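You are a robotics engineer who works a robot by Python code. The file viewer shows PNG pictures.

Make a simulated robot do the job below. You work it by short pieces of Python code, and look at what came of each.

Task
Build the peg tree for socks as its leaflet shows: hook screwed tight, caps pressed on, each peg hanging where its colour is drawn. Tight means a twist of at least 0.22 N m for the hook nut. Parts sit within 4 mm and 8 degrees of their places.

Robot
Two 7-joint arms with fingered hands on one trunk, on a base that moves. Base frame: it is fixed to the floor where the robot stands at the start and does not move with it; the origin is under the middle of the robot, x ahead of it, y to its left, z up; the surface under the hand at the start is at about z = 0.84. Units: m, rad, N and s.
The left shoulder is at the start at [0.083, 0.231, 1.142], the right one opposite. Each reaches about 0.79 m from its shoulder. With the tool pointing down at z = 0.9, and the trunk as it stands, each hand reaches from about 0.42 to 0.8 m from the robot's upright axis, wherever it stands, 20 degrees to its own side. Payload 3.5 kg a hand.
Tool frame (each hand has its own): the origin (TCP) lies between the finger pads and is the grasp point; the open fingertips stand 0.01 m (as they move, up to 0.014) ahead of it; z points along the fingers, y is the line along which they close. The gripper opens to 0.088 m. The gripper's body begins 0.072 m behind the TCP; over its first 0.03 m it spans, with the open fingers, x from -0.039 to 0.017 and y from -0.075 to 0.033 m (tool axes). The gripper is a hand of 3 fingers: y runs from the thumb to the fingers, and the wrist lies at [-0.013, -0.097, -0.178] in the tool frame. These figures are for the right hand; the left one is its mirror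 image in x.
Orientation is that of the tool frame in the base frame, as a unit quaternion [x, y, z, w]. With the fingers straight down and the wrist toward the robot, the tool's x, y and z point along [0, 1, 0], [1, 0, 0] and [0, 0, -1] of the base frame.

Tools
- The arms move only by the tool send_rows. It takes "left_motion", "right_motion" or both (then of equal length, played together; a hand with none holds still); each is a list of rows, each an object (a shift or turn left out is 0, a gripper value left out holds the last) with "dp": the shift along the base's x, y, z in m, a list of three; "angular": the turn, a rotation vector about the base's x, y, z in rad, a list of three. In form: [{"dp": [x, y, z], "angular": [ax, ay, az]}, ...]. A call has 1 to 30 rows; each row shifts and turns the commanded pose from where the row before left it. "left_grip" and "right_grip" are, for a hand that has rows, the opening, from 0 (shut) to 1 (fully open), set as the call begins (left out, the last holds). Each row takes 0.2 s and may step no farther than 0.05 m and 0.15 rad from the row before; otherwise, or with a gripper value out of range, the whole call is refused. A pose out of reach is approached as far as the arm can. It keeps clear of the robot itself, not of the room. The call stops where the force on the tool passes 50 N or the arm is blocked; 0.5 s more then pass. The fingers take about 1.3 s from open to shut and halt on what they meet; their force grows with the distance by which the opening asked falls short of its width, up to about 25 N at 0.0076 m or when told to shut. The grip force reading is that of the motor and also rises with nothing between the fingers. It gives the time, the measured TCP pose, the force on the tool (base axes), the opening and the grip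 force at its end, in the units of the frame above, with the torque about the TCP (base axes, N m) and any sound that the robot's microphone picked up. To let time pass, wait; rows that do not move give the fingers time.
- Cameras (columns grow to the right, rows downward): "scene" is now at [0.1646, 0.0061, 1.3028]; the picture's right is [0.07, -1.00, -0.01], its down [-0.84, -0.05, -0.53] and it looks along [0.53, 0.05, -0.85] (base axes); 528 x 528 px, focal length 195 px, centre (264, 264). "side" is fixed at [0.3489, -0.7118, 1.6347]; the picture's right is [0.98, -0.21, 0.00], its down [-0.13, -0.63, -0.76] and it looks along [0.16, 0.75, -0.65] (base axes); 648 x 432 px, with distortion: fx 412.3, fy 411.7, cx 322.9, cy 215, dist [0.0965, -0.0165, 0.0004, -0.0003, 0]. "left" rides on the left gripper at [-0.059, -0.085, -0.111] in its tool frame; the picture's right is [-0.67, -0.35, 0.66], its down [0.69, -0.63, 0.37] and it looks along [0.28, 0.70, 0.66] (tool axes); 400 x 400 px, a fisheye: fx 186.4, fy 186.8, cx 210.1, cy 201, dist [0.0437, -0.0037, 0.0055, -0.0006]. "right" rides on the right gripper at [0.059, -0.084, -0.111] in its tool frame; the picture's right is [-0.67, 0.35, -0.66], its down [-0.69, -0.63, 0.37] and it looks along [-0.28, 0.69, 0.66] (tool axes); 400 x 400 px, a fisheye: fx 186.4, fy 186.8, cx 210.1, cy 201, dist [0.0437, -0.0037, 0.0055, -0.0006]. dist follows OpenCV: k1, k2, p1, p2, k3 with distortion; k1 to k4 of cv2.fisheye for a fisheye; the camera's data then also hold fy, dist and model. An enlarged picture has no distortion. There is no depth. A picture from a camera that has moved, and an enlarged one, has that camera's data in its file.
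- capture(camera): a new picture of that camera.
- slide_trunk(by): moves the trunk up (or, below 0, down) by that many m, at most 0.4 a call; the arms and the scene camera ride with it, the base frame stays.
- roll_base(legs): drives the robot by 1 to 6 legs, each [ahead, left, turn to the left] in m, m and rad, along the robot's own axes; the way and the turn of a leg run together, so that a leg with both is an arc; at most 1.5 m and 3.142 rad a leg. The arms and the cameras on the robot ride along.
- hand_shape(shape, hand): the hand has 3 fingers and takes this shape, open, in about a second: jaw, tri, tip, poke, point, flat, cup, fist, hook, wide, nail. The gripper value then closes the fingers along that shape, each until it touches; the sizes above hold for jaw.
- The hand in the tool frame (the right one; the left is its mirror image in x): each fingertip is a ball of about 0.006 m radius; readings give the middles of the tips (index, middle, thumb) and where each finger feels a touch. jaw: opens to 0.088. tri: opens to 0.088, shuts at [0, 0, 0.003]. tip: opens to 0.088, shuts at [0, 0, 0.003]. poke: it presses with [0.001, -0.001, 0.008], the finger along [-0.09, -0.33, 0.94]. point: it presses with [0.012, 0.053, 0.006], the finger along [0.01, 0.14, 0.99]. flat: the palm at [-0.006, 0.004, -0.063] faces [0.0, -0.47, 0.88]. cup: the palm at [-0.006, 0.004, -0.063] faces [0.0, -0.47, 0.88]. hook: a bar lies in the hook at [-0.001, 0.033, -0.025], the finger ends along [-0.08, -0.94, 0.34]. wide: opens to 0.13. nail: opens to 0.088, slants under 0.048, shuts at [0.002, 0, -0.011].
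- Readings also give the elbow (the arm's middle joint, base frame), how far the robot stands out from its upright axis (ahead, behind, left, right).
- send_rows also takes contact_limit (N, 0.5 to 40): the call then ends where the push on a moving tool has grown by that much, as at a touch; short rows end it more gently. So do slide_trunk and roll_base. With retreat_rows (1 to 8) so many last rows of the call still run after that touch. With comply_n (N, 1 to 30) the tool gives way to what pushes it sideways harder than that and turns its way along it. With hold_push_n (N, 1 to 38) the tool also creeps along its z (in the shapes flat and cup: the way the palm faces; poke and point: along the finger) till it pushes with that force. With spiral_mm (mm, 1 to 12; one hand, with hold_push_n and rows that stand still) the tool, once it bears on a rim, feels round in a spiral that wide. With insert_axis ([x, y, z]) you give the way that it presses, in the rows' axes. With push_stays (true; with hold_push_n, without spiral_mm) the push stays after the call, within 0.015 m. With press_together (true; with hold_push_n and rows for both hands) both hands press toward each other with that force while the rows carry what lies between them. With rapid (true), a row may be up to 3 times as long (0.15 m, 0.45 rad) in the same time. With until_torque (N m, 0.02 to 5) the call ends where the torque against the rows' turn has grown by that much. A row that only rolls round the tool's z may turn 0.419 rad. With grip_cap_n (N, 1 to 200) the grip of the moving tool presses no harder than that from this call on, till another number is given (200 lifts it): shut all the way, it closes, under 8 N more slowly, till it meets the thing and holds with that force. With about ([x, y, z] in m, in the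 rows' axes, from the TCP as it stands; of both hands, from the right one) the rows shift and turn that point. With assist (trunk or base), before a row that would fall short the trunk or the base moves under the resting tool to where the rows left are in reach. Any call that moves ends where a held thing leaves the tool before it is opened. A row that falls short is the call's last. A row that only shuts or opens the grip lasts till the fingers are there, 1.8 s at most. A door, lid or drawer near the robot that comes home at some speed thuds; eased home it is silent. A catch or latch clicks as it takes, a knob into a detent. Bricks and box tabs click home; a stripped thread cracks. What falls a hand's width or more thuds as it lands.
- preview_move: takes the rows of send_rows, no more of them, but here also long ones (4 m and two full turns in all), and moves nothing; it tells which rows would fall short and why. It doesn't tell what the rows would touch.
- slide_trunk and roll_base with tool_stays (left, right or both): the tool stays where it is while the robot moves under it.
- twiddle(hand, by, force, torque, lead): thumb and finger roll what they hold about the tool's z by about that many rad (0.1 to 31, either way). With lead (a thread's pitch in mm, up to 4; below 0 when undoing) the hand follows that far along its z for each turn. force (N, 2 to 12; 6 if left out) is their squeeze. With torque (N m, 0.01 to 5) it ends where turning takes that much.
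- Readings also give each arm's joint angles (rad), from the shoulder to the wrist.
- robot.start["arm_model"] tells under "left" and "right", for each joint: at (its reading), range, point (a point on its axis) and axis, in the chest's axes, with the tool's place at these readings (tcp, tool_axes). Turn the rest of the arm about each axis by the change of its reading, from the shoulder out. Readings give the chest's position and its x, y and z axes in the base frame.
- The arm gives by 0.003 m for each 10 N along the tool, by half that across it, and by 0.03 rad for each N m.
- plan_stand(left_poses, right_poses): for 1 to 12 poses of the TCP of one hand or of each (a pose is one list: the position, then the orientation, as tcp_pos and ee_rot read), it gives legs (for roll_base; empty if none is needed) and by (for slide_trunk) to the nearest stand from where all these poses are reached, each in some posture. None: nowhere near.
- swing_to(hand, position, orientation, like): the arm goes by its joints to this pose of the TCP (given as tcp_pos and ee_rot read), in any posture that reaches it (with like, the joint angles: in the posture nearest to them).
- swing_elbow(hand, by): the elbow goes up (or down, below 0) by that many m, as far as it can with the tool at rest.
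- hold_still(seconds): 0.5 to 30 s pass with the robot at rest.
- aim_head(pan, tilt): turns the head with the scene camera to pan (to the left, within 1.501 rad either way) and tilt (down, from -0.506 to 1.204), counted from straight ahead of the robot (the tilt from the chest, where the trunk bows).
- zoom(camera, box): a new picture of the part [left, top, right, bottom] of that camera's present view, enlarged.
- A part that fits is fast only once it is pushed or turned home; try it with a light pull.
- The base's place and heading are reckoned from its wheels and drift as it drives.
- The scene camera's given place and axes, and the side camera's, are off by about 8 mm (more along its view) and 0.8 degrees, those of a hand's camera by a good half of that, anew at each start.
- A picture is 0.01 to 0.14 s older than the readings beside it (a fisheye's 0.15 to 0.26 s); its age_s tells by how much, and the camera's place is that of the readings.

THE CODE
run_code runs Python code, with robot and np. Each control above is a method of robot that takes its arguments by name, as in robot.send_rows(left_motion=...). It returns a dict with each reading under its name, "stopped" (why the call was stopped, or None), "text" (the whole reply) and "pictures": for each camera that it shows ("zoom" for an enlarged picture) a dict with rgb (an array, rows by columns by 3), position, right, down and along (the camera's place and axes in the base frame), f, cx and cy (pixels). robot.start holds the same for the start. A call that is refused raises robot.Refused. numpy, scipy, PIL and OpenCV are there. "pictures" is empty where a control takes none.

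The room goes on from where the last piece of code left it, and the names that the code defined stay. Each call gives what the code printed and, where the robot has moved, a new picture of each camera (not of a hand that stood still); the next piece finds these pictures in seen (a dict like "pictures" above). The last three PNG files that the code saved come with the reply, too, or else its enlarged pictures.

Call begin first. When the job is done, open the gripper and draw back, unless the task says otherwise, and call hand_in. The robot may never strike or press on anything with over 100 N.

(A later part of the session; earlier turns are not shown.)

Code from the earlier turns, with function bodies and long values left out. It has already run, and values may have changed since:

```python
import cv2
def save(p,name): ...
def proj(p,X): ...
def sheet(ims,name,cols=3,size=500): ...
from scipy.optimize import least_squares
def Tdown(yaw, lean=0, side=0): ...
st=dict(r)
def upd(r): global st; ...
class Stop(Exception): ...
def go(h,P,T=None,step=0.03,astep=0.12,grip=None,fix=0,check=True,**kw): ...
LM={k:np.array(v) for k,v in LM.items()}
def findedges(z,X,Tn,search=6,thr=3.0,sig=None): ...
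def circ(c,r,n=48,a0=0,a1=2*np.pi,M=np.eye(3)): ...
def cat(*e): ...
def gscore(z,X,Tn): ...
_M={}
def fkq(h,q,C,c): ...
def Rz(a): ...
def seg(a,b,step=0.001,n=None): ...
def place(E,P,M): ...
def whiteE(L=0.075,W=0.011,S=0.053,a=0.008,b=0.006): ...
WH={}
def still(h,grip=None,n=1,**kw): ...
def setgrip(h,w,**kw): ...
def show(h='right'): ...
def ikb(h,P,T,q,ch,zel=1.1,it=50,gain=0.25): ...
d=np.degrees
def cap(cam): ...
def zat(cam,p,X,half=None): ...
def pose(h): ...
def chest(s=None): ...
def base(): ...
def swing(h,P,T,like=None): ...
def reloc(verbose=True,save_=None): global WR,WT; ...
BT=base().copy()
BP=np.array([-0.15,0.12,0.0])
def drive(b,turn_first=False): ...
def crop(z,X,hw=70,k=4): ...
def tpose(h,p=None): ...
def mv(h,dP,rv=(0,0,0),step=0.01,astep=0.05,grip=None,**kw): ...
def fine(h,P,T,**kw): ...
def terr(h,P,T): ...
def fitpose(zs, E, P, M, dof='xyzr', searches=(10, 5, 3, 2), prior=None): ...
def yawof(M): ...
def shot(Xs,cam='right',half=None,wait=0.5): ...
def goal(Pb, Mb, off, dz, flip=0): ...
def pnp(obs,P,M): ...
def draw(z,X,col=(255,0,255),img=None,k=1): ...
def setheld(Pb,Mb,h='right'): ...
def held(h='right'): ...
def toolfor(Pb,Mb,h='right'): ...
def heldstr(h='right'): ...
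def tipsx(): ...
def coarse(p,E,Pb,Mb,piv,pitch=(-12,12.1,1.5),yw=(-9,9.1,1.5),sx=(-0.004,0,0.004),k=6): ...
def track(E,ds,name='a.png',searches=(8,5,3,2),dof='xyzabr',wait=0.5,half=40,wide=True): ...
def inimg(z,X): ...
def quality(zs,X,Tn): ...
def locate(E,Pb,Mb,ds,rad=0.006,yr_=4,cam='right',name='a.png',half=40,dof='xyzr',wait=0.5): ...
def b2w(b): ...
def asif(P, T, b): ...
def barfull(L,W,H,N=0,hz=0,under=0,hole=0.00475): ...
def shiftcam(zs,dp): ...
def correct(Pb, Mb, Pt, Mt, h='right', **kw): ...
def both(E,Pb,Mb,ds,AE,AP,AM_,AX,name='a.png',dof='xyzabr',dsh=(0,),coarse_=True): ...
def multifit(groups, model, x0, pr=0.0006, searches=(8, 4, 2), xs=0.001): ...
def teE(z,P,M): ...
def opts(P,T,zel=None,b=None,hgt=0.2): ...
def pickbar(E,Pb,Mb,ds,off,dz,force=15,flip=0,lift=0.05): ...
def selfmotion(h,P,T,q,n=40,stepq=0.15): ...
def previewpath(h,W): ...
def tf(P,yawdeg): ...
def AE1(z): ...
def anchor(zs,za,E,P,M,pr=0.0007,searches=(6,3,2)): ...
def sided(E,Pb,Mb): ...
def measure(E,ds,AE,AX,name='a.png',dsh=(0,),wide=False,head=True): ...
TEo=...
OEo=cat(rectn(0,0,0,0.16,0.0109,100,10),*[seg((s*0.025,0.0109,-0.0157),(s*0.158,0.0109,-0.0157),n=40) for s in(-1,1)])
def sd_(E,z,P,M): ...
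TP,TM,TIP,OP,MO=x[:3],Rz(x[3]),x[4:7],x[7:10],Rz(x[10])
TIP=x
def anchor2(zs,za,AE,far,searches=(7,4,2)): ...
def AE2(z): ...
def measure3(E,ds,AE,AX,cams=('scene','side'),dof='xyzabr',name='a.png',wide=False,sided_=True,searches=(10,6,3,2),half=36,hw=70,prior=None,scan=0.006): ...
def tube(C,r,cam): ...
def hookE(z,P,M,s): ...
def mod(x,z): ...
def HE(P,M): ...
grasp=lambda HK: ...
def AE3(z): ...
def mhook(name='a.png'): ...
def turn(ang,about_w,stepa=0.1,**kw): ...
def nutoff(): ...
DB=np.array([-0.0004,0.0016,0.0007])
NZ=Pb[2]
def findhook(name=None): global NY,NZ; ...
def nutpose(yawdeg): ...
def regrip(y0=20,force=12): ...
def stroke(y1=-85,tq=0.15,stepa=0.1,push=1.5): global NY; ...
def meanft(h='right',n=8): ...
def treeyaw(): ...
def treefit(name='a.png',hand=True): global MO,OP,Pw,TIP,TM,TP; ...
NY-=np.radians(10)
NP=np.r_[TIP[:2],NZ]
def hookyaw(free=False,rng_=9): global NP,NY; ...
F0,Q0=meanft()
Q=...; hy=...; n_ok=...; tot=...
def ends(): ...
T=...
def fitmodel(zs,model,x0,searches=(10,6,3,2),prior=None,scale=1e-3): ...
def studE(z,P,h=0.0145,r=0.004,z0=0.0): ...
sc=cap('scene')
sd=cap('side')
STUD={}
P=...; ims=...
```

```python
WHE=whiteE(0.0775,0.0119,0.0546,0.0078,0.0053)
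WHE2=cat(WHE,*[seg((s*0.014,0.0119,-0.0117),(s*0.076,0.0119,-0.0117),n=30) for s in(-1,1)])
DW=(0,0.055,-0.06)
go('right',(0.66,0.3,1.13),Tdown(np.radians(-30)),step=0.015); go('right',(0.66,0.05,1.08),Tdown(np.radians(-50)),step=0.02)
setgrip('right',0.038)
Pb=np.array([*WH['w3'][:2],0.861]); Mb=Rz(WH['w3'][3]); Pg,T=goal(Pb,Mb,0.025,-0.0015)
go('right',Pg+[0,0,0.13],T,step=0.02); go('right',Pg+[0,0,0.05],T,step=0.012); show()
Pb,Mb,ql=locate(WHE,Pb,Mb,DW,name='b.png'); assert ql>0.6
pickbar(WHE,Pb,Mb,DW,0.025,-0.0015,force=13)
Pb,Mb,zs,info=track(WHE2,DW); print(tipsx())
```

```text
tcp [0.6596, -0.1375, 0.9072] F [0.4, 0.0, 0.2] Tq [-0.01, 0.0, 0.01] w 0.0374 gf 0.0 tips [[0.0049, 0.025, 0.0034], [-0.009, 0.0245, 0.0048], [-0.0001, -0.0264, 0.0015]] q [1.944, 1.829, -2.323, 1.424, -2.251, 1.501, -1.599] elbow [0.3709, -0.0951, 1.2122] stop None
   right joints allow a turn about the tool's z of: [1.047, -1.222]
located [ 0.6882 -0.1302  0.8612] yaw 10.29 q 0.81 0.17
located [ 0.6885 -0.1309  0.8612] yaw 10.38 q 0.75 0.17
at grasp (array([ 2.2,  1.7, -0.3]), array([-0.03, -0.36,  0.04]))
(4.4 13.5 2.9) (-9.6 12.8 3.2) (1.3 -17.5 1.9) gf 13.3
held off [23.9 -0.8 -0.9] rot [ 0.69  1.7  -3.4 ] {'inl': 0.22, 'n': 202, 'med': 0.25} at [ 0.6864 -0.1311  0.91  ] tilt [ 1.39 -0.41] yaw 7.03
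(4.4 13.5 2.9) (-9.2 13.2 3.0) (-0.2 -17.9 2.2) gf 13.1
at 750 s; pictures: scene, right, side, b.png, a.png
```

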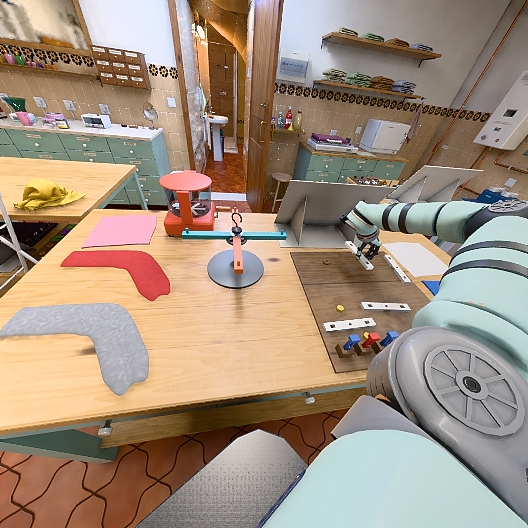

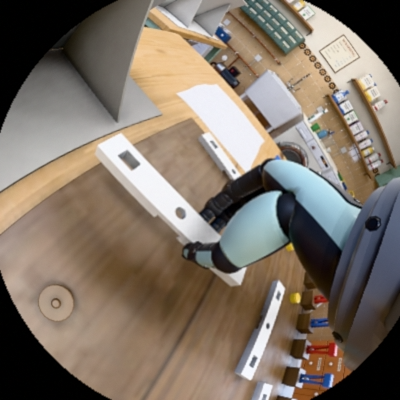

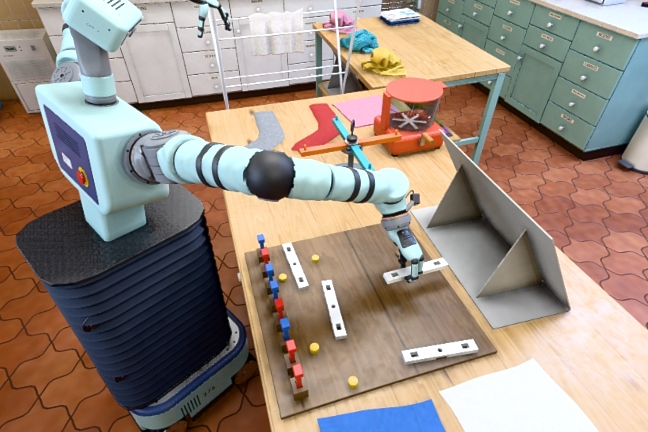

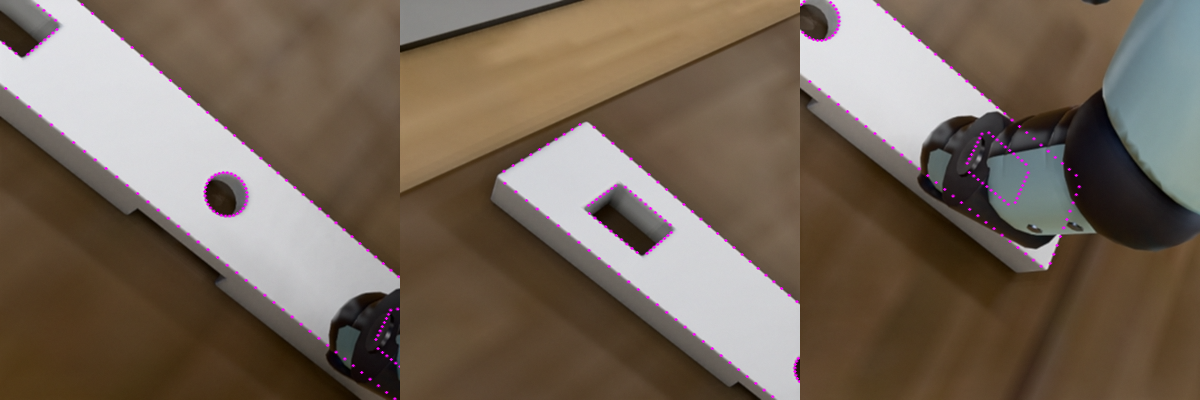

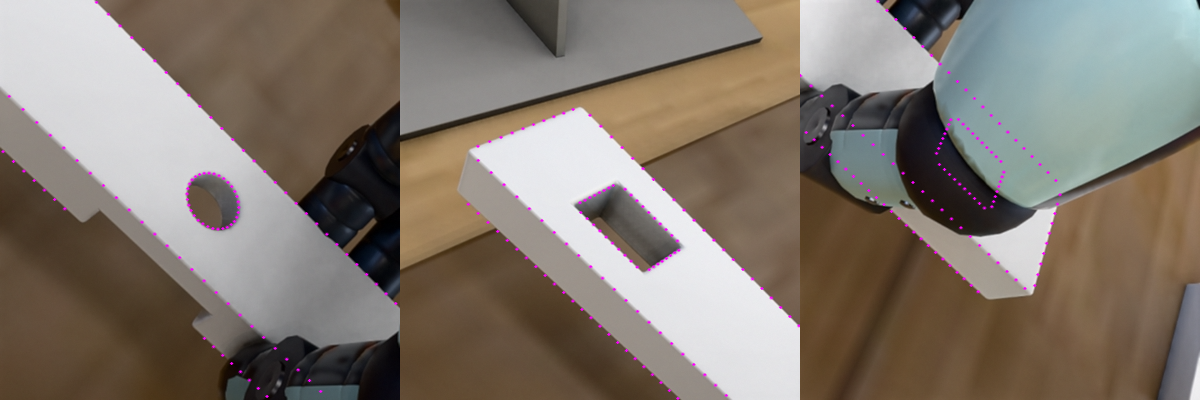

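```python
def path(h,W,step=0.015,astep=0.05):
    t=previewpath(h,W)
    if 'every row is in reach' not in t: raise Stop(t)
    for P,T in W:
        go(h,P,T,step=step,astep=astep); print('   q',st[h+'_joint angles'],'elbow z',st[h+'_elbow'][2])
PLACED={}
def AEend(k):
    P=STUD[k]; E,Pc,Mc=(TEo,TP,TM) if k in'LR' else (OEo,OP,MO)
    def AE(z):
        X,Tn=sd_(E,z,Pc,Mc); m=(X-TP)@(P-TP)>0.02*0.145
        return cat((X[m],Tn[m]),studE(z,P,0.016,0.0039),studE(z,P,0.016,0.0039))
    return AE
def AXend(k): return [STUD[k]+[0,0,0.005],STUD[k]+(TP-STUD[k])*0.35]
def mwhite(k,name='a.png',cams=('scene','side'),wide=False):
    Pb,Mb=measure3(WHE2,DW,AEend(k),AXend(k),cams=cams,name=name,wide=wide,scan=0.003,hw=90); print('  rel',np.round((Pb-STUD[k])*1e3,1)); return Pb,Mb
k='R'; Mt=Rz(ends()[k][1])
path('right',[tf((0.68,-0.12,1.0),-70),tf((0.68,-0.02,1.08),-55),tf((*STUD[k][:2],1.08),-55),toolfor(STUD[k]+[0,0,0.07],Mt),toolfor(STUD[k]+[0,0,0.045],Mt)])
Pb,Mb=mwhite(k,wide=True)
```

```text
q [1.824, 2.044, -1.857, 1.578, -2.478, 1.7, -1.99] elbow z 1.2139
   q [1.899, 1.99, -1.599, 1.703, -2.585, 1.988, -2.279] elbow z 1.2184
   q [2.046, 1.539, -1.693, 1.749, -2.637, 2.285, -1.998] elbow z 1.2504
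   q [2.182, 1.312, -2.011, 1.506, -2.45, 2.435, -1.637] elbow z 1.273
   q [2.115, 1.328, -1.969, 1.548, -2.436, 2.388, -1.559] elbow z 1.2603
anchor [-0.6  1.3  0.6] 0.81 scene [-0.4  1.1 -1.1] 0.85 side [-0.2  0.2  0.1] 0.8 
  held off [24.  -0.8  0.2] rot [ 1.05  3.32 -2.78] q 0.4 [0.66, 0.84] dh [ 0.1 -0.6 -0.4] | at [0.666  0.184  1.0339] tilt [ 1.8  -0.31] yaw 4.45
  rel [-1.8  1.6 45.1]
at 762 s; pictures: scene, right, side, a.png
```

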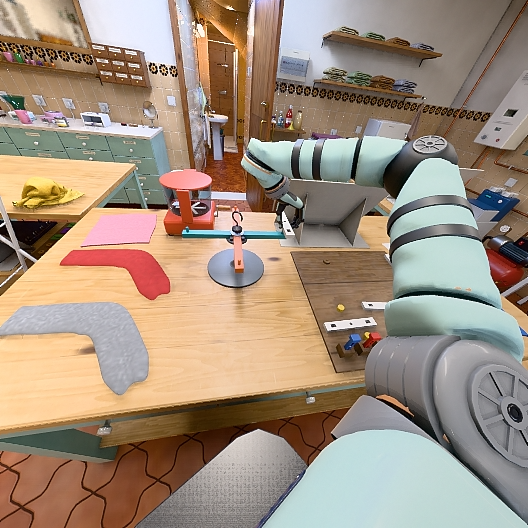

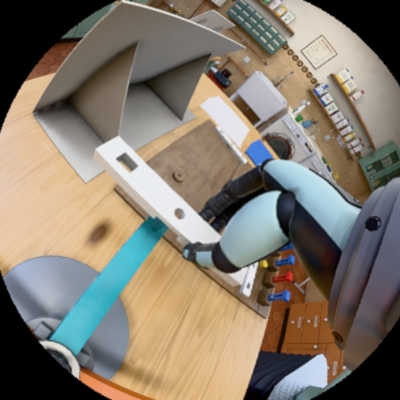

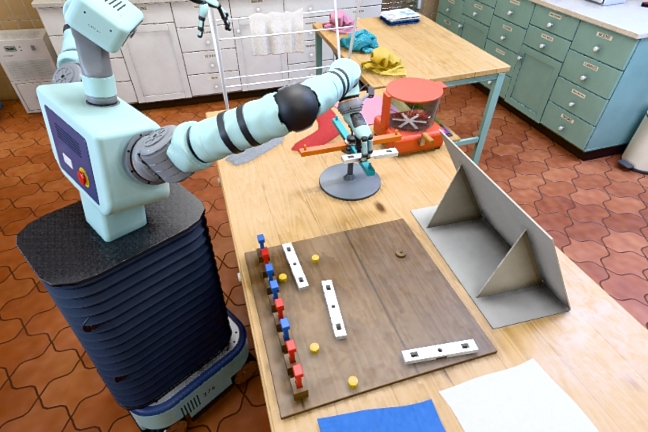

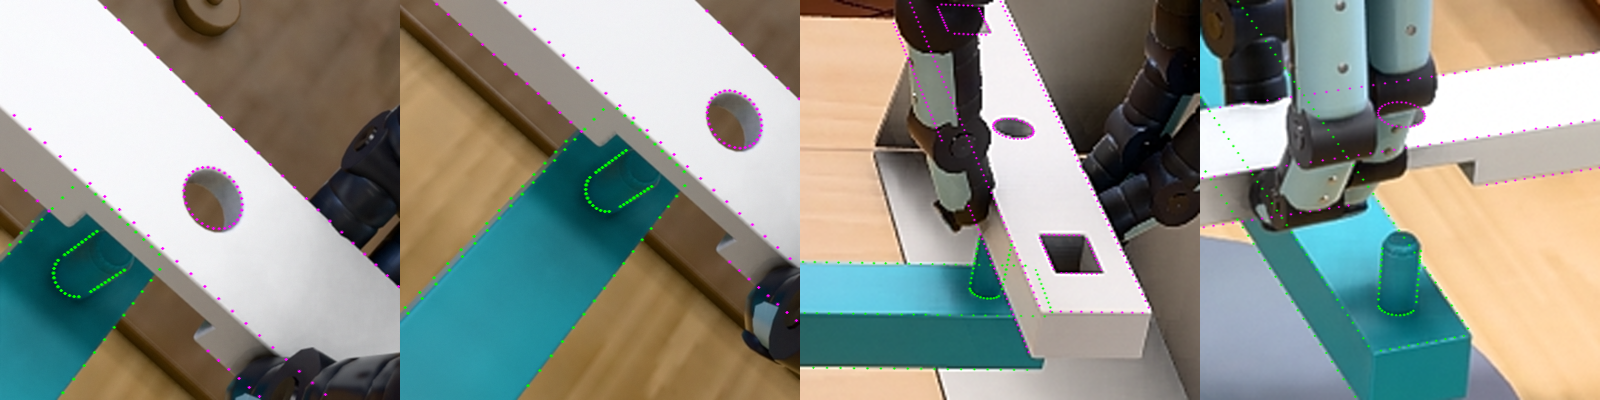

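```python
import inspect
k='R'; Mt=Rz(ends()['R'][1]); print(d(ends()['R'][1]))
Pb,Mb=mwhite('R',wide=True)
show()
save(cap('right')['rgb'],'b.png') if False else None
```

```text
3.90657990018296
anchor [-0.4  1.1  0.5] 0.84 scene [-0.4  1.  -1. ] 0.87 side [-0.2  0.1  0.1] 0.82 
  held off [24.  -0.8  0.2] rot [ 1.05  3.3  -2.82] q 0.46 [0.7, 0.85] dh [ 0.1 -0.5 -0.3] | at [0.6661 0.184  1.0339] tilt [ 1.78 -0.31] yaw 4.42
  rel [-1.7  1.6 45.1]
tcp [0.6384, 0.1744, 1.0342] F [0.4, 0.0, -0.7] Tq [0.0, -0.03, 0.01] w 0.0178 gf 13.1 tips [[0.0049, 0.0125, 0.0029], [-0.0086, 0.0129, 0.0037], [-0.0001, -0.0177, 0.0035]] q [2.115, 1.328, -1.969, 1.546, -2.435, 2.388, -1.559] elbow [0.4415, 0.0364, 1.2605] stop None
   left_mean force: [0.03, 0.27, 0.39]
   right_mean force: [0.2, -0.3, -0.81]
   right_touch: [[0.0052, 0.01, 0.0026], [-0.0094, 0.0088, 0.0034], [0.0001, -0.0132, 0.0032]]
at 762 s; pictures: scene, side, a.png
```

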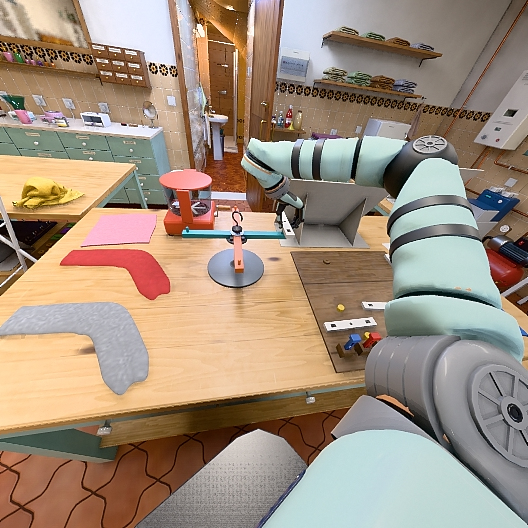

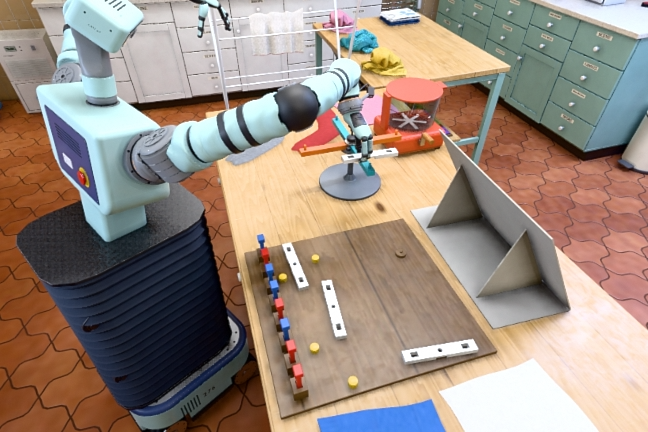

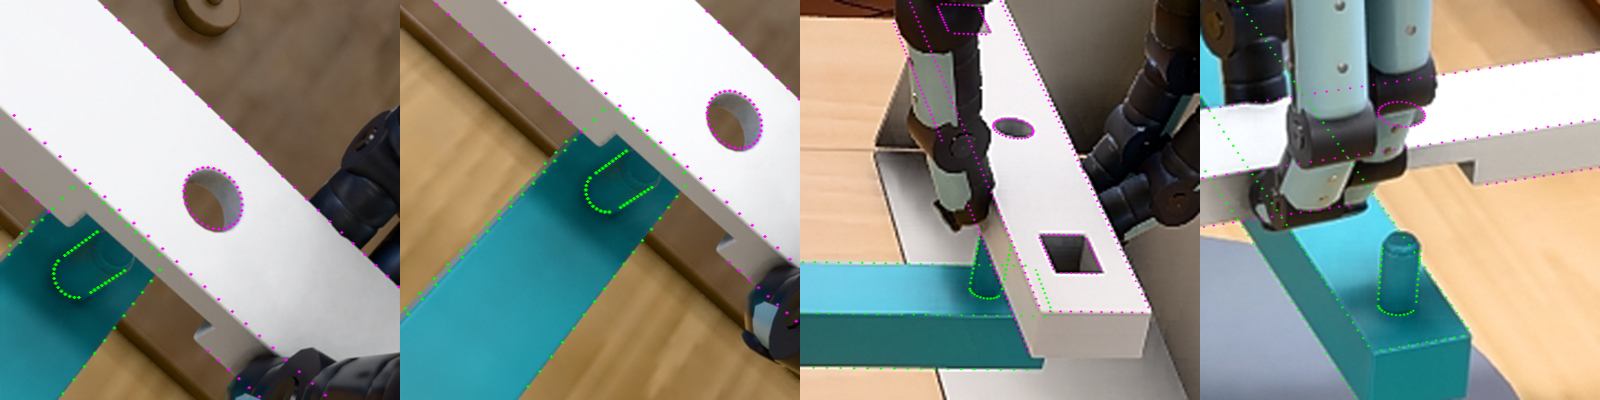

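```python
correct(Pb,Mb,STUD[k]+[0,0,0.030],Mt,step=0.004,contact_limit=3); print(st['stopped'])
Pb,Mb=mwhite('R')
```

```text
None
anchor [-0.5 -0.  -0.5] 0.66 scene [-1.2 -3.7 -0.4] 0.81 side [-0.3  0.2  0.1] 0.75 
  held off [23.9 -1.5 -0.3] rot [ 0.31  3.4  -2.84] q 0.68 [0.28, 0.79] dh [-0.1  0.1  0.1] | at [0.6692 0.1821 1.0182] tilt [-0.04  0.57] yaw 3.9
  rel [ 1.4 -0.3 29.4]
at 764 s; pictures: scene, right, side, a.png
```

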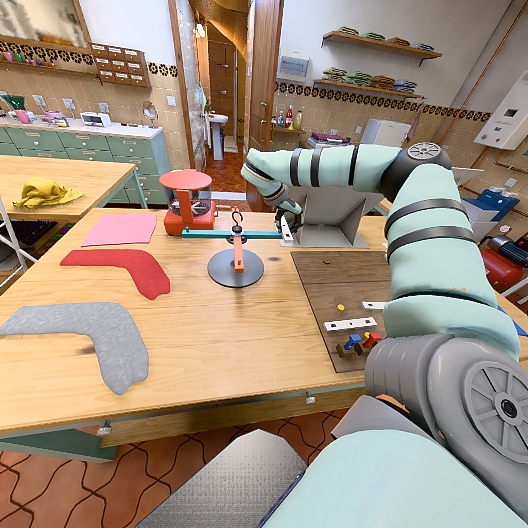

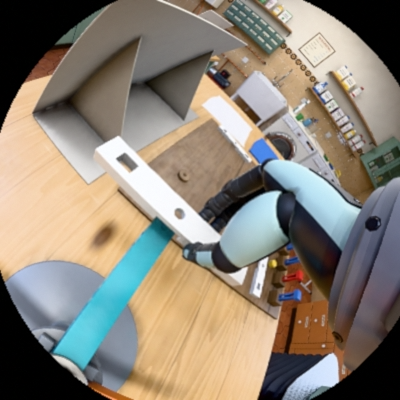

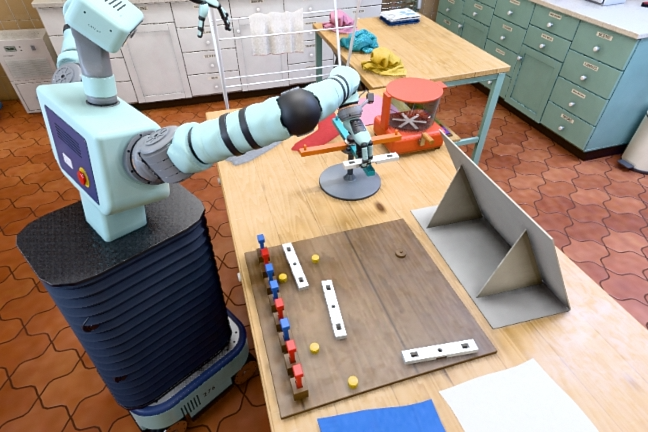

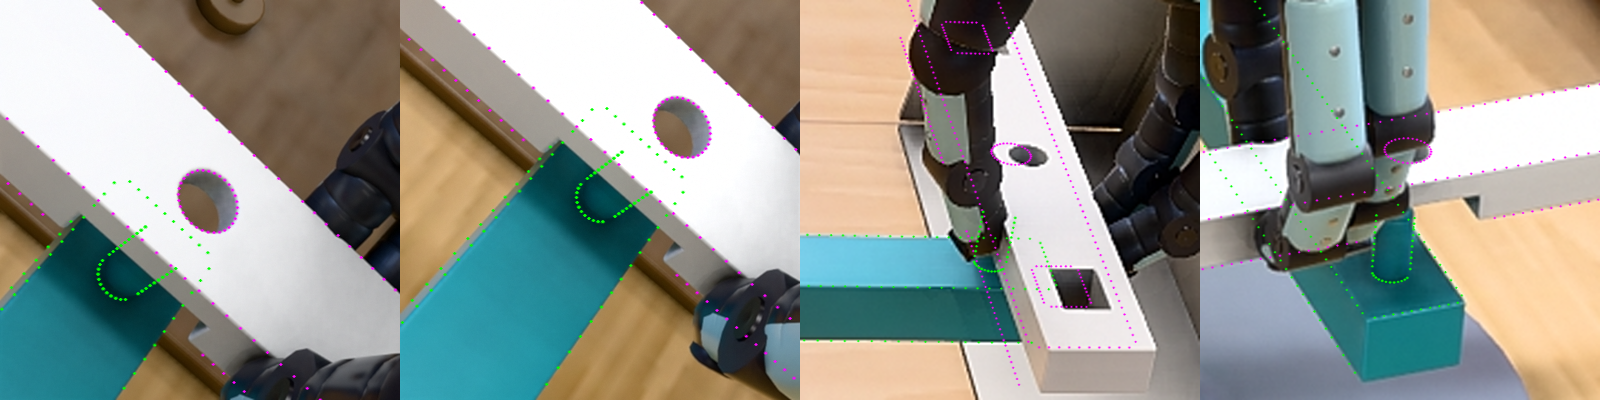

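```python
P0=pose('right')[0]
mv('right',(-0.0012,0.0000,-0.001),step=0.001)
print(np.round((pose('right')[0]-P0)*1e3,1))
r=mv('right',(0,0,-0.020),step=0.0015,contact_limit=2.5); print(r['stopped']); 
print(np.round((pose('right')[0]-P0)*1e3,1)); show()
Pb,Mb=mwhite('R',cams=('side',))
```

```text
[-2.9 -1.  -0.4]
None
[ -1.1  -0.7 -22.4]
tcp [0.6413, 0.1743, 0.9952] F [0.3, 0.4, -0.7] Tq [-0.01, -0.02, -0.04] w 0.0178 gf 13.3 tips [[0.0049, 0.0125, 0.0029], [-0.0103, 0.012, 0.0035], [-0.0001, -0.0177, 0.0035]] q [2.002, 1.332, -1.915, 1.592, -2.435, 2.299, -1.414] elbow [0.4461, 0.0388, 1.2417] stop None
   right_touch: [[0.0052, 0.01, 0.0035], [-0.0105, 0.0089, 0.0036], [-0.0007, -0.0138, 0.0033]]
   right joints allow a turn about the tool's z of: [4.014, -2.094]
anchor [-0.2 -0.  -0.6] 0.57 side [-0.2 -0.2 -0.3] 0.49 
  held off [24.2 -0.2  1. ] rot [-0.3   4.14 -4.2 ] q 0.68 [0.79] dh [ 0.2 -0.6 -0.8] | at [0.6681 0.1817 0.9961] tilt [0.66 1.19] yaw 2.57
  rel [ 0.3 -0.8  7.3]
at 769 s; pictures: scene, right, side, a.png
```

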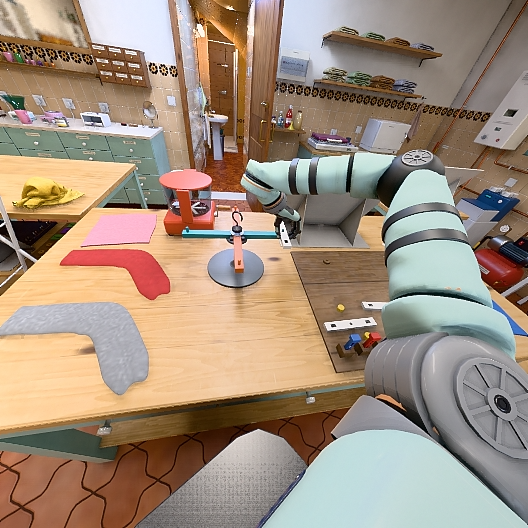

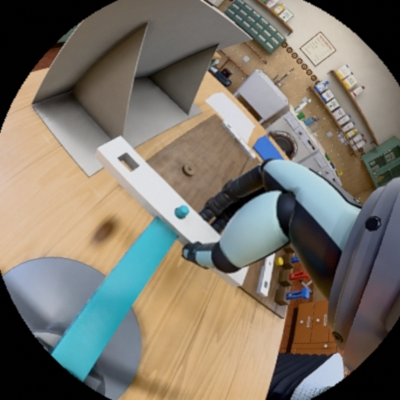

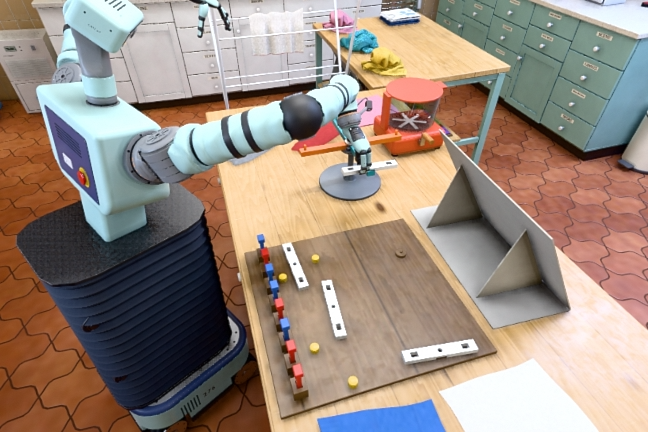

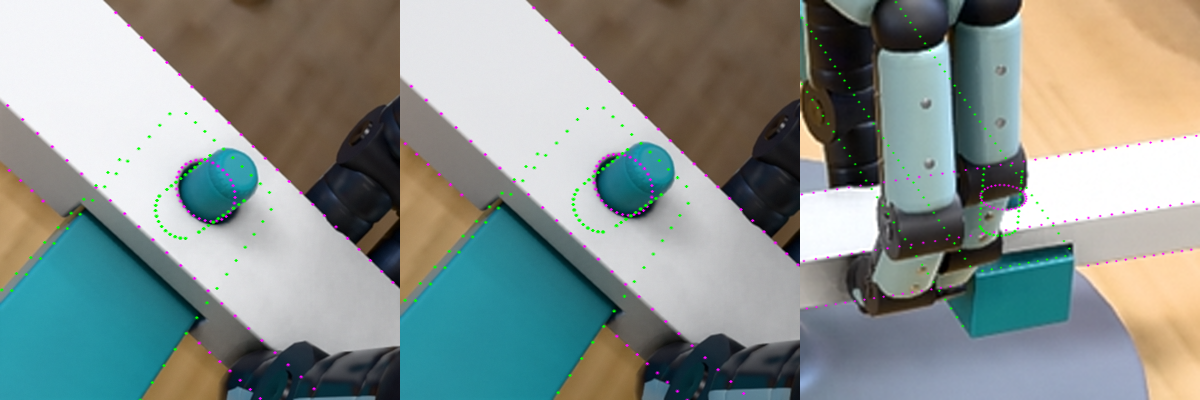

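```python
P0=pose('right')[0]
r=mv('right',(0,0,-0.003),step=0.0007,contact_limit=2.0); print(r['stopped'],np.round((pose('right')[0]-P0)*1e3,1)); show()
setgrip('right',0.036); show()
mv('right',(0,0,0.035),step=0.006,contact_limit=3); print(st['stopped'])
def seat(k,name='a.png',cams=('right','scene','side')):
    upd(robot.hold_still(seconds=0.5))
    Pw=STUD[k]+[0,0,0.008]; Mw=Rz(ends()[k][1]); ims=[]
    for cam in cams:
        z=zat(cam,cap(cam),Pw,50 if cam=='right' else 44)
        c=z if cam=='right' else crop(z,Pw,90,3)
        ims.append(cv2.resize(np.ascontiguousarray(c['rgb']),(500,500)))
    sheet(ims,name,cols=3)
seat('R')
```

```text
None [-0.7 -0.1 -1.8]
tcp [0.6405, 0.1743, 0.9936] F [-0.3, -0.8, -0.1] Tq [0.03, -0.02, 0.0] w 0.0179 gf 13.4 tips [[0.0049, 0.0125, 0.0029], [-0.0099, 0.0124, 0.0031], [-0.0007, -0.0174, 0.002]] q [1.998, 1.332, -1.913, 1.593, -2.433, 2.293, -1.41] elbow [0.45, 0.0352, 1.2375] stop None
   right_touch: [[0.0054, 0.0105, 0.003], [-0.0097, 0.0083, 0.0027], [-0.0008, -0.0155, 0.0021]]
   right joints allow a turn about the tool's z of: [4.014, -2.094]
tcp [0.6405, 0.1743, 0.9938] F [0.2, -0.1, 0.3] Tq [-0.01, -0.02, 0.0] w 0.036 gf 0.0 tips [[0.0048, 0.0229, 0.0026], [-0.0095, 0.0232, 0.0029], [0.0004, -0.0247, 0.0026]] q [1.998, 1.332, -1.913, 1.593, -2.435, 2.295, -1.41] elbow [0.45, 0.0352, 1.2375] stop None
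   left_mean force: [-0.01, -0.07, -0.07]
   right_mean force: [0.06, -0.1, -0.12]
   right joints allow a turn about the tool's z of: [4.014, -2.094]
None
at 774 s; pictures: scene, right, side, a.png
```

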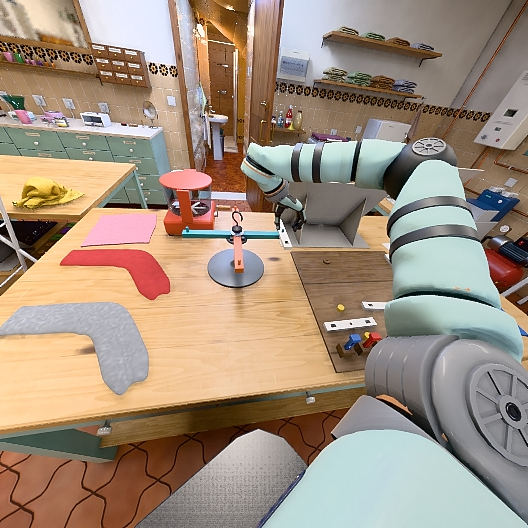

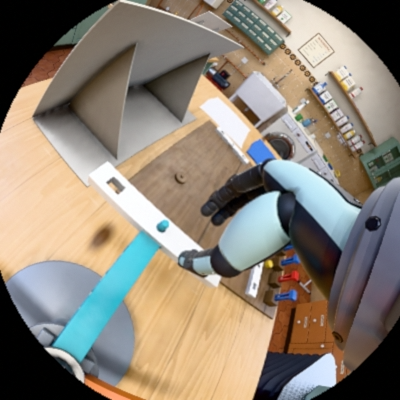

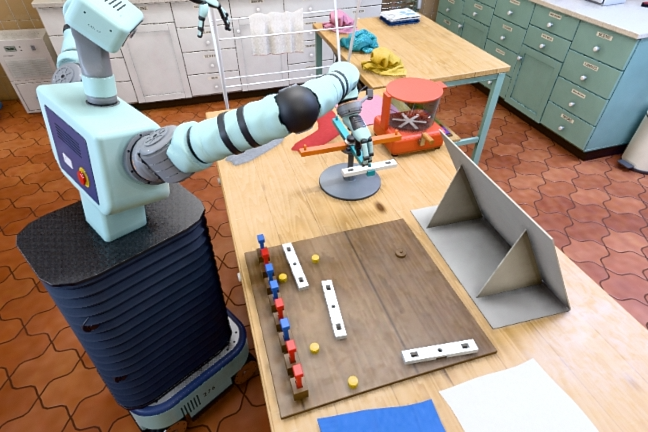

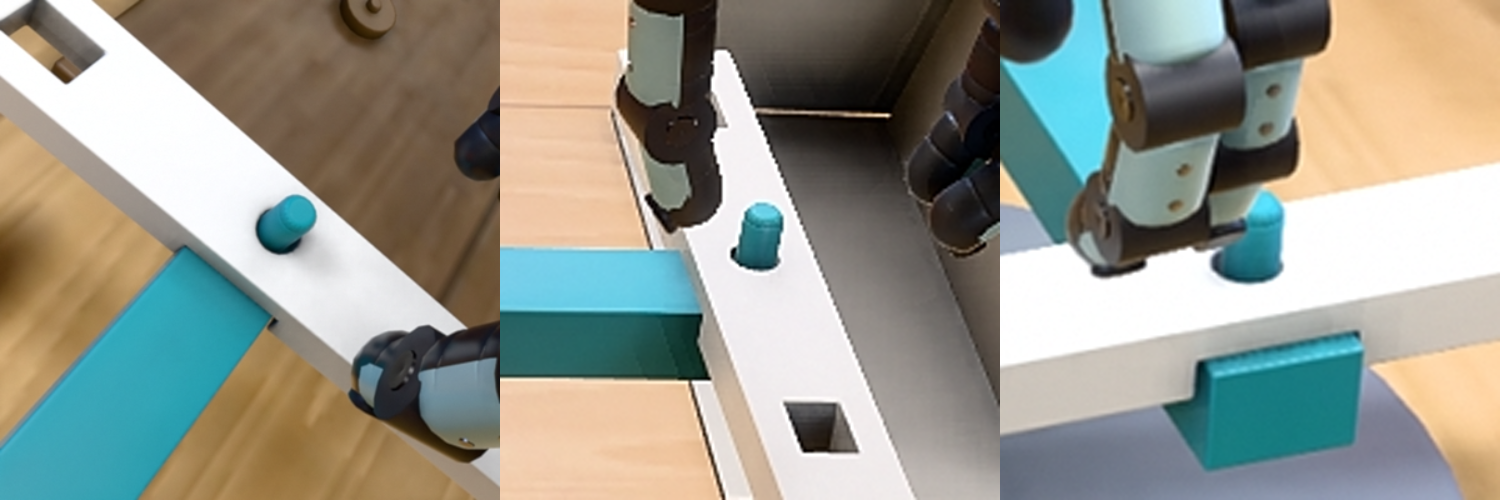

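```python
print(base(),BT,BP)
```

```text
[-0.0181  0.272   0.5621] [-0.007   0.2702  0.5579] [-0.15  0.12  0.  ]
at 774 s; pictures: none, as the robot has not moved
```

```python
print(WH)
for nm,P,y in [('w4',(0.669-0.025,-0.308,0.86),-92),('w4',(0.669+0.025,-0.308,0.86),88),('w1',(0.419,-0.007-0.025,0.86),6),('w1',(0.419,-0.007+0.025,0.86),186),('w2',(0.475,-0.18,0.86),-2),('w2',(0.475,-0.13,0.86),178)]:
    print(nm,y); opts(np.array(P),Tdown(np.radians(y)))
```

```text
{'w1': array([ 0.4203, -0.0078,  0.8626,  1.6845,  0.0774,  0.0119,  0.0545,  0.0078,  0.0053]), 'w2': array([ 0.4882, -0.1566,  0.86  ,  1.651 ,  0.0784,  0.012 ,  0.0548,  0.0075,  0.0053]), 'w3': array([ 0.6885, -0.1318,  0.8607,  0.1784,  0.0776,  0.012 ,  0.0547,  0.0079,  0.0053]), 'w4': array([ 0.6686, -0.306 ,  0.8635, -0.0319,  0.0771,  0.0118,  0.0545,  0.0078,  0.0053])}
w4 -92
   0.59 [ 0.84  1.7  -1.53  0.79  1.99 -1.22  1.96] [ 0.39 -0.1   1.14]
   0.59 [ 0.9   1.7  -1.61  0.79 -1.79  1.2  -1.85] [ 0.39 -0.1   1.15]
   0.57 [ 0.32  1.63 -0.66  0.77  1.72 -1.42  2.01] [ 0.37 -0.12  1.12]
   -0.03 [ 0.72  0.95  1.35  0.79 -0.32 -1.65  1.35] [ 0.42 -0.03  1.  ]
w4 88
w1 6
w1 186
   0.45 [ 1.17  1.96 -1.58  2.06 -1.57  1.71  0.09] [ 0.35 -0.12  1.21]
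   0.26 [ 1.35  1.96 -1.76  2.06  2.6  -1.72 -2.  ] [ 0.35 -0.12  1.21]
   0.00 [ 1.4   0.    1.81  2.06  0.45  2.33 -2.33] [0.39 0.3  1.  ]
w2 -2
   -0.27 [ 1.12  2.45 -2.12  1.97 -1.67 -0.08 -2.6 ] [ 0.21 -0.15  1.27]
   -0.32 [ 1.19  2.47 -2.15  1.97  1.21  0.03  0.73] [ 0.2  -0.15  1.26]
   -0.33 [ 1.22  2.48 -2.16  1.97 -2.35 -0.02 -1.99] [ 0.2  -0.15  1.26]
   -0.34 [ 1.22  2.48 -2.16  1.97  0.45  0.01  1.48] [ 0.2  -0.15  1.26]
w2 178
   0.58 [ 1.    1.98 -1.63  1.53 -1.52  1.83 -0.45] [ 0.34 -0.13  1.21]
   0.11 [ 1.36  1.99 -1.96  1.52  2.75 -1.86 -2.42] [ 0.34 -0.13  1.21]
at 774 s; pictures: none, as the robot has not moved
```

```python
for kk in ['far','near','L']:
    for y in ([4,184] if kk!='L' else [94,-86]):
        T=Tdown(np.radians(y)); P=STUD[kk]-0.025*T[:,0]+[0,0,0.01]; print(kk,y); opts(P,T)
print(_M['right'][7])
```

```text
far 4
   0.64 [ 1.76  1.03 -1.6   0.88  1.76 -1.21  1.16] [0.48 0.12 1.19]
   0.39 [ 1.85  1.02 -1.82  0.88 -1.87  1.11 -2.61] [0.48 0.13 1.2 ]
far 184
near 4
   0.18 [ 1.56  1.47 -1.19  2.33  1.77 -1.94  2.35] [ 0.45 -0.01  1.19]
   0.18 [ 2.08  1.49 -1.81  2.33 -2.46  1.65 -1.82] [ 0.43 -0.    1.25]
   0.18 [ 1.85  1.5  -1.53  2.33  1.72 -1.78  2.32] [ 0.44 -0.01  1.23]
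near 184
   0.76 [ 1.88  1.08 -1.69  1.38 -1.37  2.1   0.38] [0.47 0.11 1.22]
   0.07 [ 2.27  0.92 -2.4   1.37 -2.8  -1.86 -1.79] [0.44 0.16 1.29]
L 94
   0.48 [ 1.8   0.79 -1.63  0.68 -1.08  1.32  1.8 ] [0.47 0.19 1.18]
   0.38 [ 1.63  0.75 -1.07  0.68  2.36 -1.5  -0.43] [0.48 0.19 1.14]
   0.15 [1.63 0.17 1.08 0.68 2.19 2.17 1.12] [0.43 0.3  1.1 ]
   0.15 [ 2.02  0.69 -2.42  0.68 -2.69 -1.23 -0.91] [0.45 0.22 1.22]
L -86
[[-1.1519  2.9671]
 [-0.4014  2.5656]
 [-2.5656  2.5656]
 [ 0.0349  2.5133]
 [-2.8623  2.8623]
 [-2.8623  2.8623]
 [-3.002   3.002 ]]
at 774 s; pictures: none, as the robot has not moved
```

```python
P,T=pose('right')
W=[(P+[0,0,0.045],T),((0.62,0.0,1.08),Tdown(np.radians(-75))),((0.63,-0.2,1.04),Tdown(np.radians(-85))),((0.644,-0.306,0.97),Tdown(np.radians(-92)))]
print(previewpath('right',W))
path('right',W,step=0.02)
```

```text
every row is in reach
   q [2.244, 1.325, -2.044, 1.529, -2.454, 2.447, -1.628] elbow z 1.2822
   q [2.59, 1.871, -2.293, 1.737, -2.834, 2.503, -2.142] elbow z 1.2387
Traceback (most recent call last):
  File "code112", line 4, in <module>
    path('right',W,step=0.02)
    ~~~~^^^^^^^^^^^^^^^^^^^^^
  File "code103", line 6, in path
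    go(h,P,T,step=step,astep=astep); print('   q',st[h+'_joint angles'],'elbow z',st[h+'_elbow'][2])
    ~~^^^^^^^^^^^^^^^^^^^^^^^^^^^^^
  File "code20", line 8, in go
    if 'every row is in reach' not in pv['text']: raise Stop(pv['text'])
                                                  ^^^^^^^^^^^^^^^^^^^^^^
Stop: right hand would fall short: row 1, 2, 3 (row 1: joint 3, 5 at its end (1 is at the shoulder); short by 0.012 m and 0.0 rad; another posture of the arm reaches the last pose; with assist the robot looks for a place from which the rows are in reach)
right fingertips at the last pose, as now bent (base frame): [[0.63, -0.226, 1.035], [0.616, -0.227, 1.035], [0.621, -0.178, 1.035]]
at 778 s; pictures: scene, right, side
```

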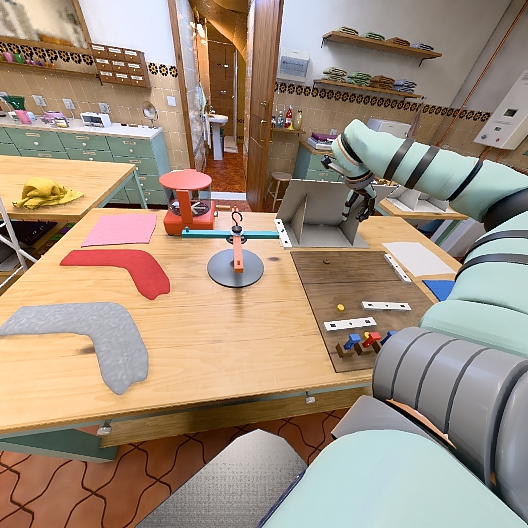

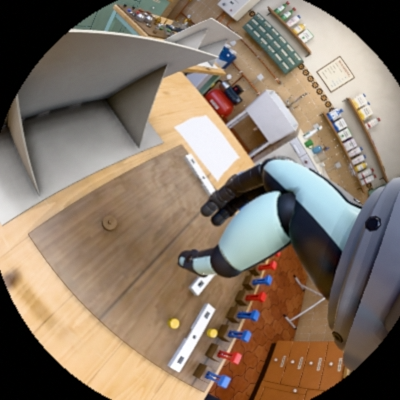

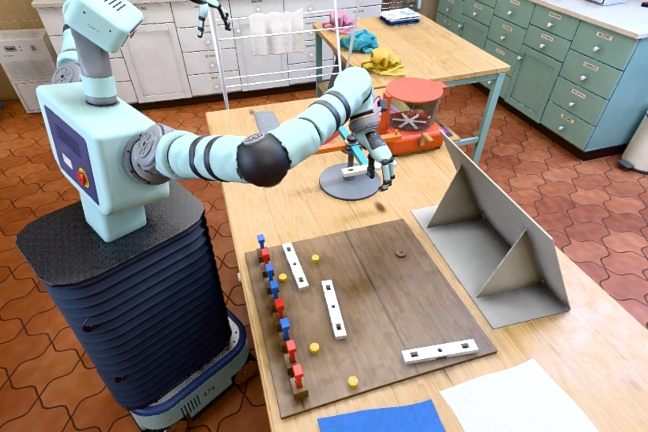

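```python
def swpath(h,q):
    q0=np.array(st[h+'_joint angles']); ch=chest()
    for t in np.linspace(0,1,7):
        p,T,ps,_=fkq(h,q0+(np.array(q)-q0)*t,*ch); print(np.round(p,3),'toolz',np.round(T[:,2],2),'elbow',np.round(ps[3],2))
Pw4=np.array([0.669,-0.307,0.861]); Mw4=Rz(np.radians(-2))
Pg,Tg=goal(Pw4,Mw4,0.025,0)
q,e,m,ps=ikb('right',Pg+[0,0,0.14],Tg,[0.9,1.7,-1.61,0.79,-1.79,1.2,-1.85],chest(),1.15); print(q,e,m)
swpath('right',q)
```

```text
[ 1.1937  1.8905 -1.5024  0.8268 -2.1362  1.5926 -2.1496] 5.661048867003676e-16 0.5963936834524837
[ 0.618 -0.003  1.085] toolz [ 0.01  0.   -1.  ] elbow [ 0.36 -0.1   1.24]
[ 0.636 -0.043  1.06 ] toolz [-0.06  0.02 -1.  ] elbow [ 0.37 -0.1   1.23]
[ 0.648 -0.088  1.037] toolz [-0.1   0.04 -0.99] elbow [ 0.37 -0.1   1.22]
[ 0.655 -0.138  1.017] toolz [-0.11  0.05 -0.99] elbow [ 0.37 -0.1   1.22]
[ 0.656 -0.191  1.003] toolz [-0.1   0.06 -0.99] elbow [ 0.37 -0.1   1.21]
[ 0.653 -0.248  0.997] toolz [-0.06  0.04 -1.  ] elbow [ 0.37 -0.11  1.2 ]
[ 0.644 -0.306  1.001] toolz [ 0. -0. -1.] elbow [ 0.37 -0.11  1.2 ]
at 778 s; pictures: none, as the robot has not moved
```

```python
swing('right',Pg+[0,0,0.14],Tg,q); show()
setgrip('right',0.038)
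go('right',Pg+[0,0,0.05],Tg,step=0.015); show()
Pb,Mb,ql=locate(WHE,Pw4,Mw4,DW,rad=0.009,yr_=4)
```

```text
tcp [0.6379, -0.3089, 1.0012] F [0.9, 0.4, 0.4] Tq [-0.01, 0.0, -0.01] w 0.0356 gf 0.0 tips [[0.0049, 0.0241, 0.0028], [-0.0095, 0.0232, 0.0029], [0.0004, -0.0247, 0.0026]] q [1.368, 1.909, -1.674, 0.852, -2.143, 1.59, -2.136] elbow [0.3554, -0.1132, 1.2043] stop None
tcp [0.6353, -0.3088, 0.91] F [-0.4, 0.2, -0.2] Tq [-0.01, 0.02, -0.02] w 0.0377 gf 0.1 tips [[0.0049, 0.0241, 0.0028], [-0.0089, 0.0257, 0.0034], [0.0001, -0.0259, 0.0032]] q [1.152, 1.827, -1.772, 0.89, -1.861, 1.3, -1.902] elbow [0.3714, -0.1095, 1.1799] stop None
   right joints allow a turn about the tool's z of: [0.349, -1.047]
located [ 0.669  -0.3075  0.8611] yaw -1.83 q 0.83 0.22
at 783 s; pictures: scene, right, side, a.png
```

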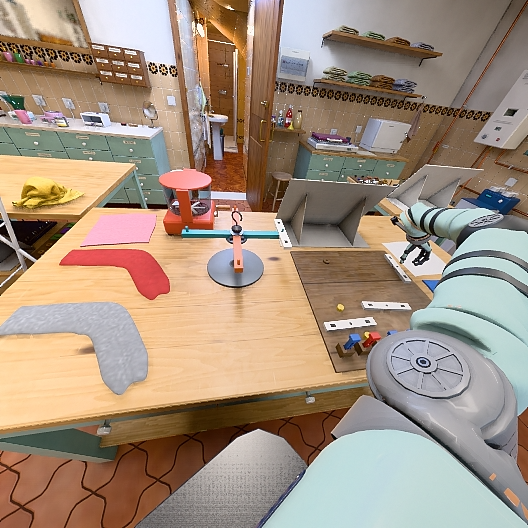

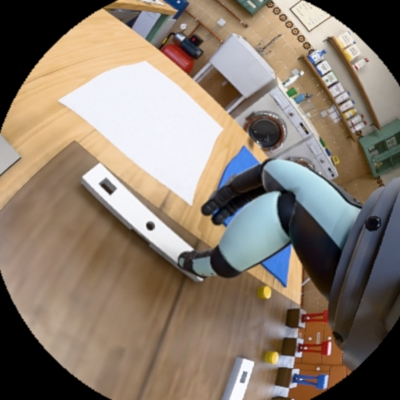

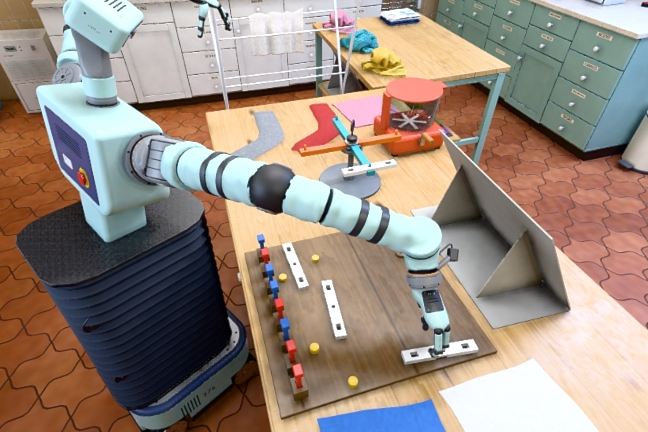

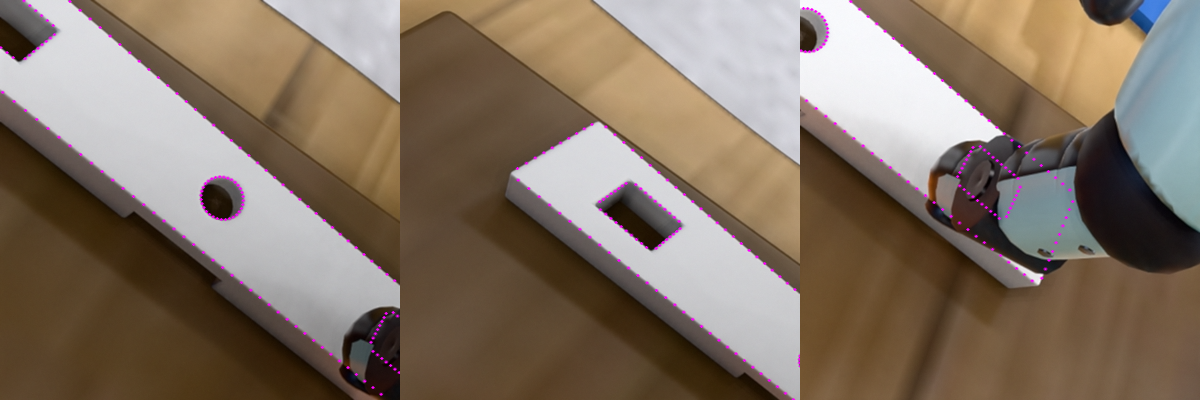

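```python
pickbar(WHE,Pb,Mb,DW,0.025,-0.0015,force=13)
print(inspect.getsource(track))
track(WHE2,DW); show()
```

```text
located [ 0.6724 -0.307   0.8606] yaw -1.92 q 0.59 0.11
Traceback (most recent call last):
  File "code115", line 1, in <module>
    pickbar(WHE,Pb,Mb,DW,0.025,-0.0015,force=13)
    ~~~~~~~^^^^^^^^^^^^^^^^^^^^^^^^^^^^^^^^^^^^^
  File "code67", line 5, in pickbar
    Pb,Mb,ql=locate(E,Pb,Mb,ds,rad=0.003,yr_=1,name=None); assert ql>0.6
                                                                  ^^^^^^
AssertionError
at 785 s; pictures: scene, right, side, 1938_zoom.png, 1939_zoom.png, 1940_zoom.png
```

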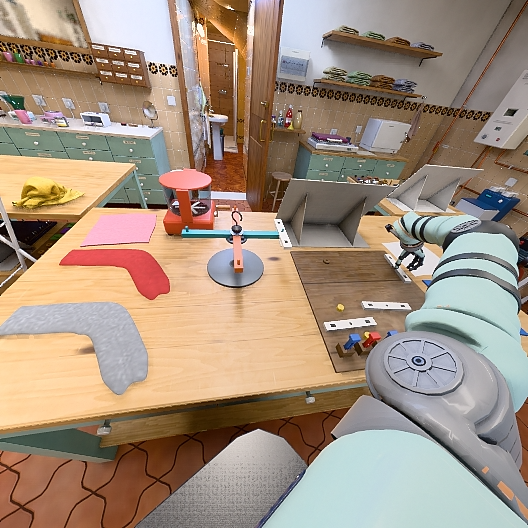

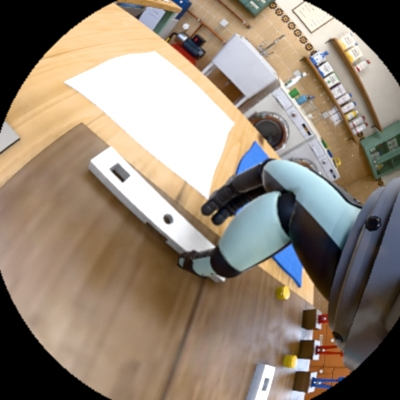

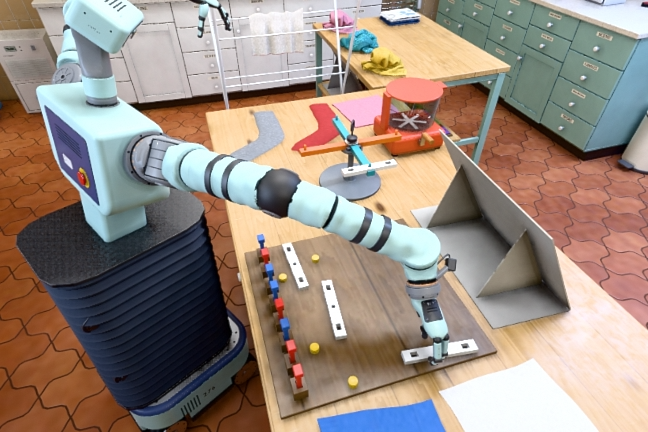

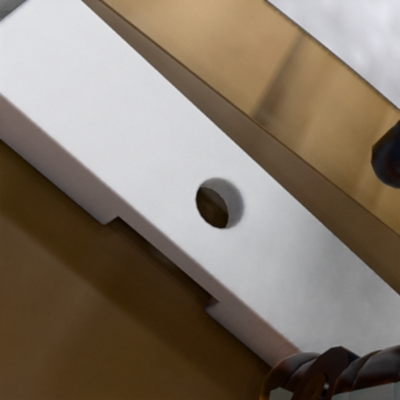

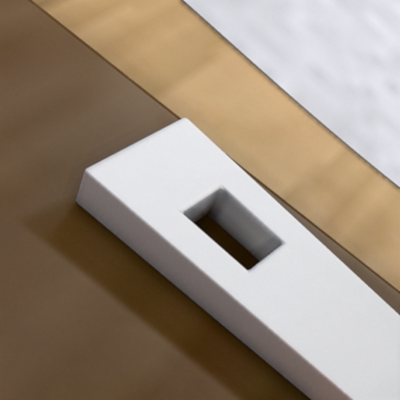

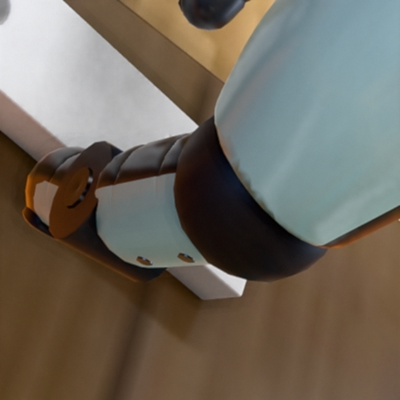

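```python
Pb,Mb,ql=locate(WHE,np.array([0.669,-0.3075,0.8611]),Mb,DW[:2],rad=0.0045,yr_=1)
print(terr('right',*goal(Pb,Mb,0.025,-0.0015)))
```

```text
located [ 0.6723 -0.3069  0.8606] yaw -1.91 q 0.69 0.07
(array([-1.8,  0.9, 20.8]), array([-0.16,  0.13,  0.28]))
at 786 s; pictures: scene, side, a.png
```

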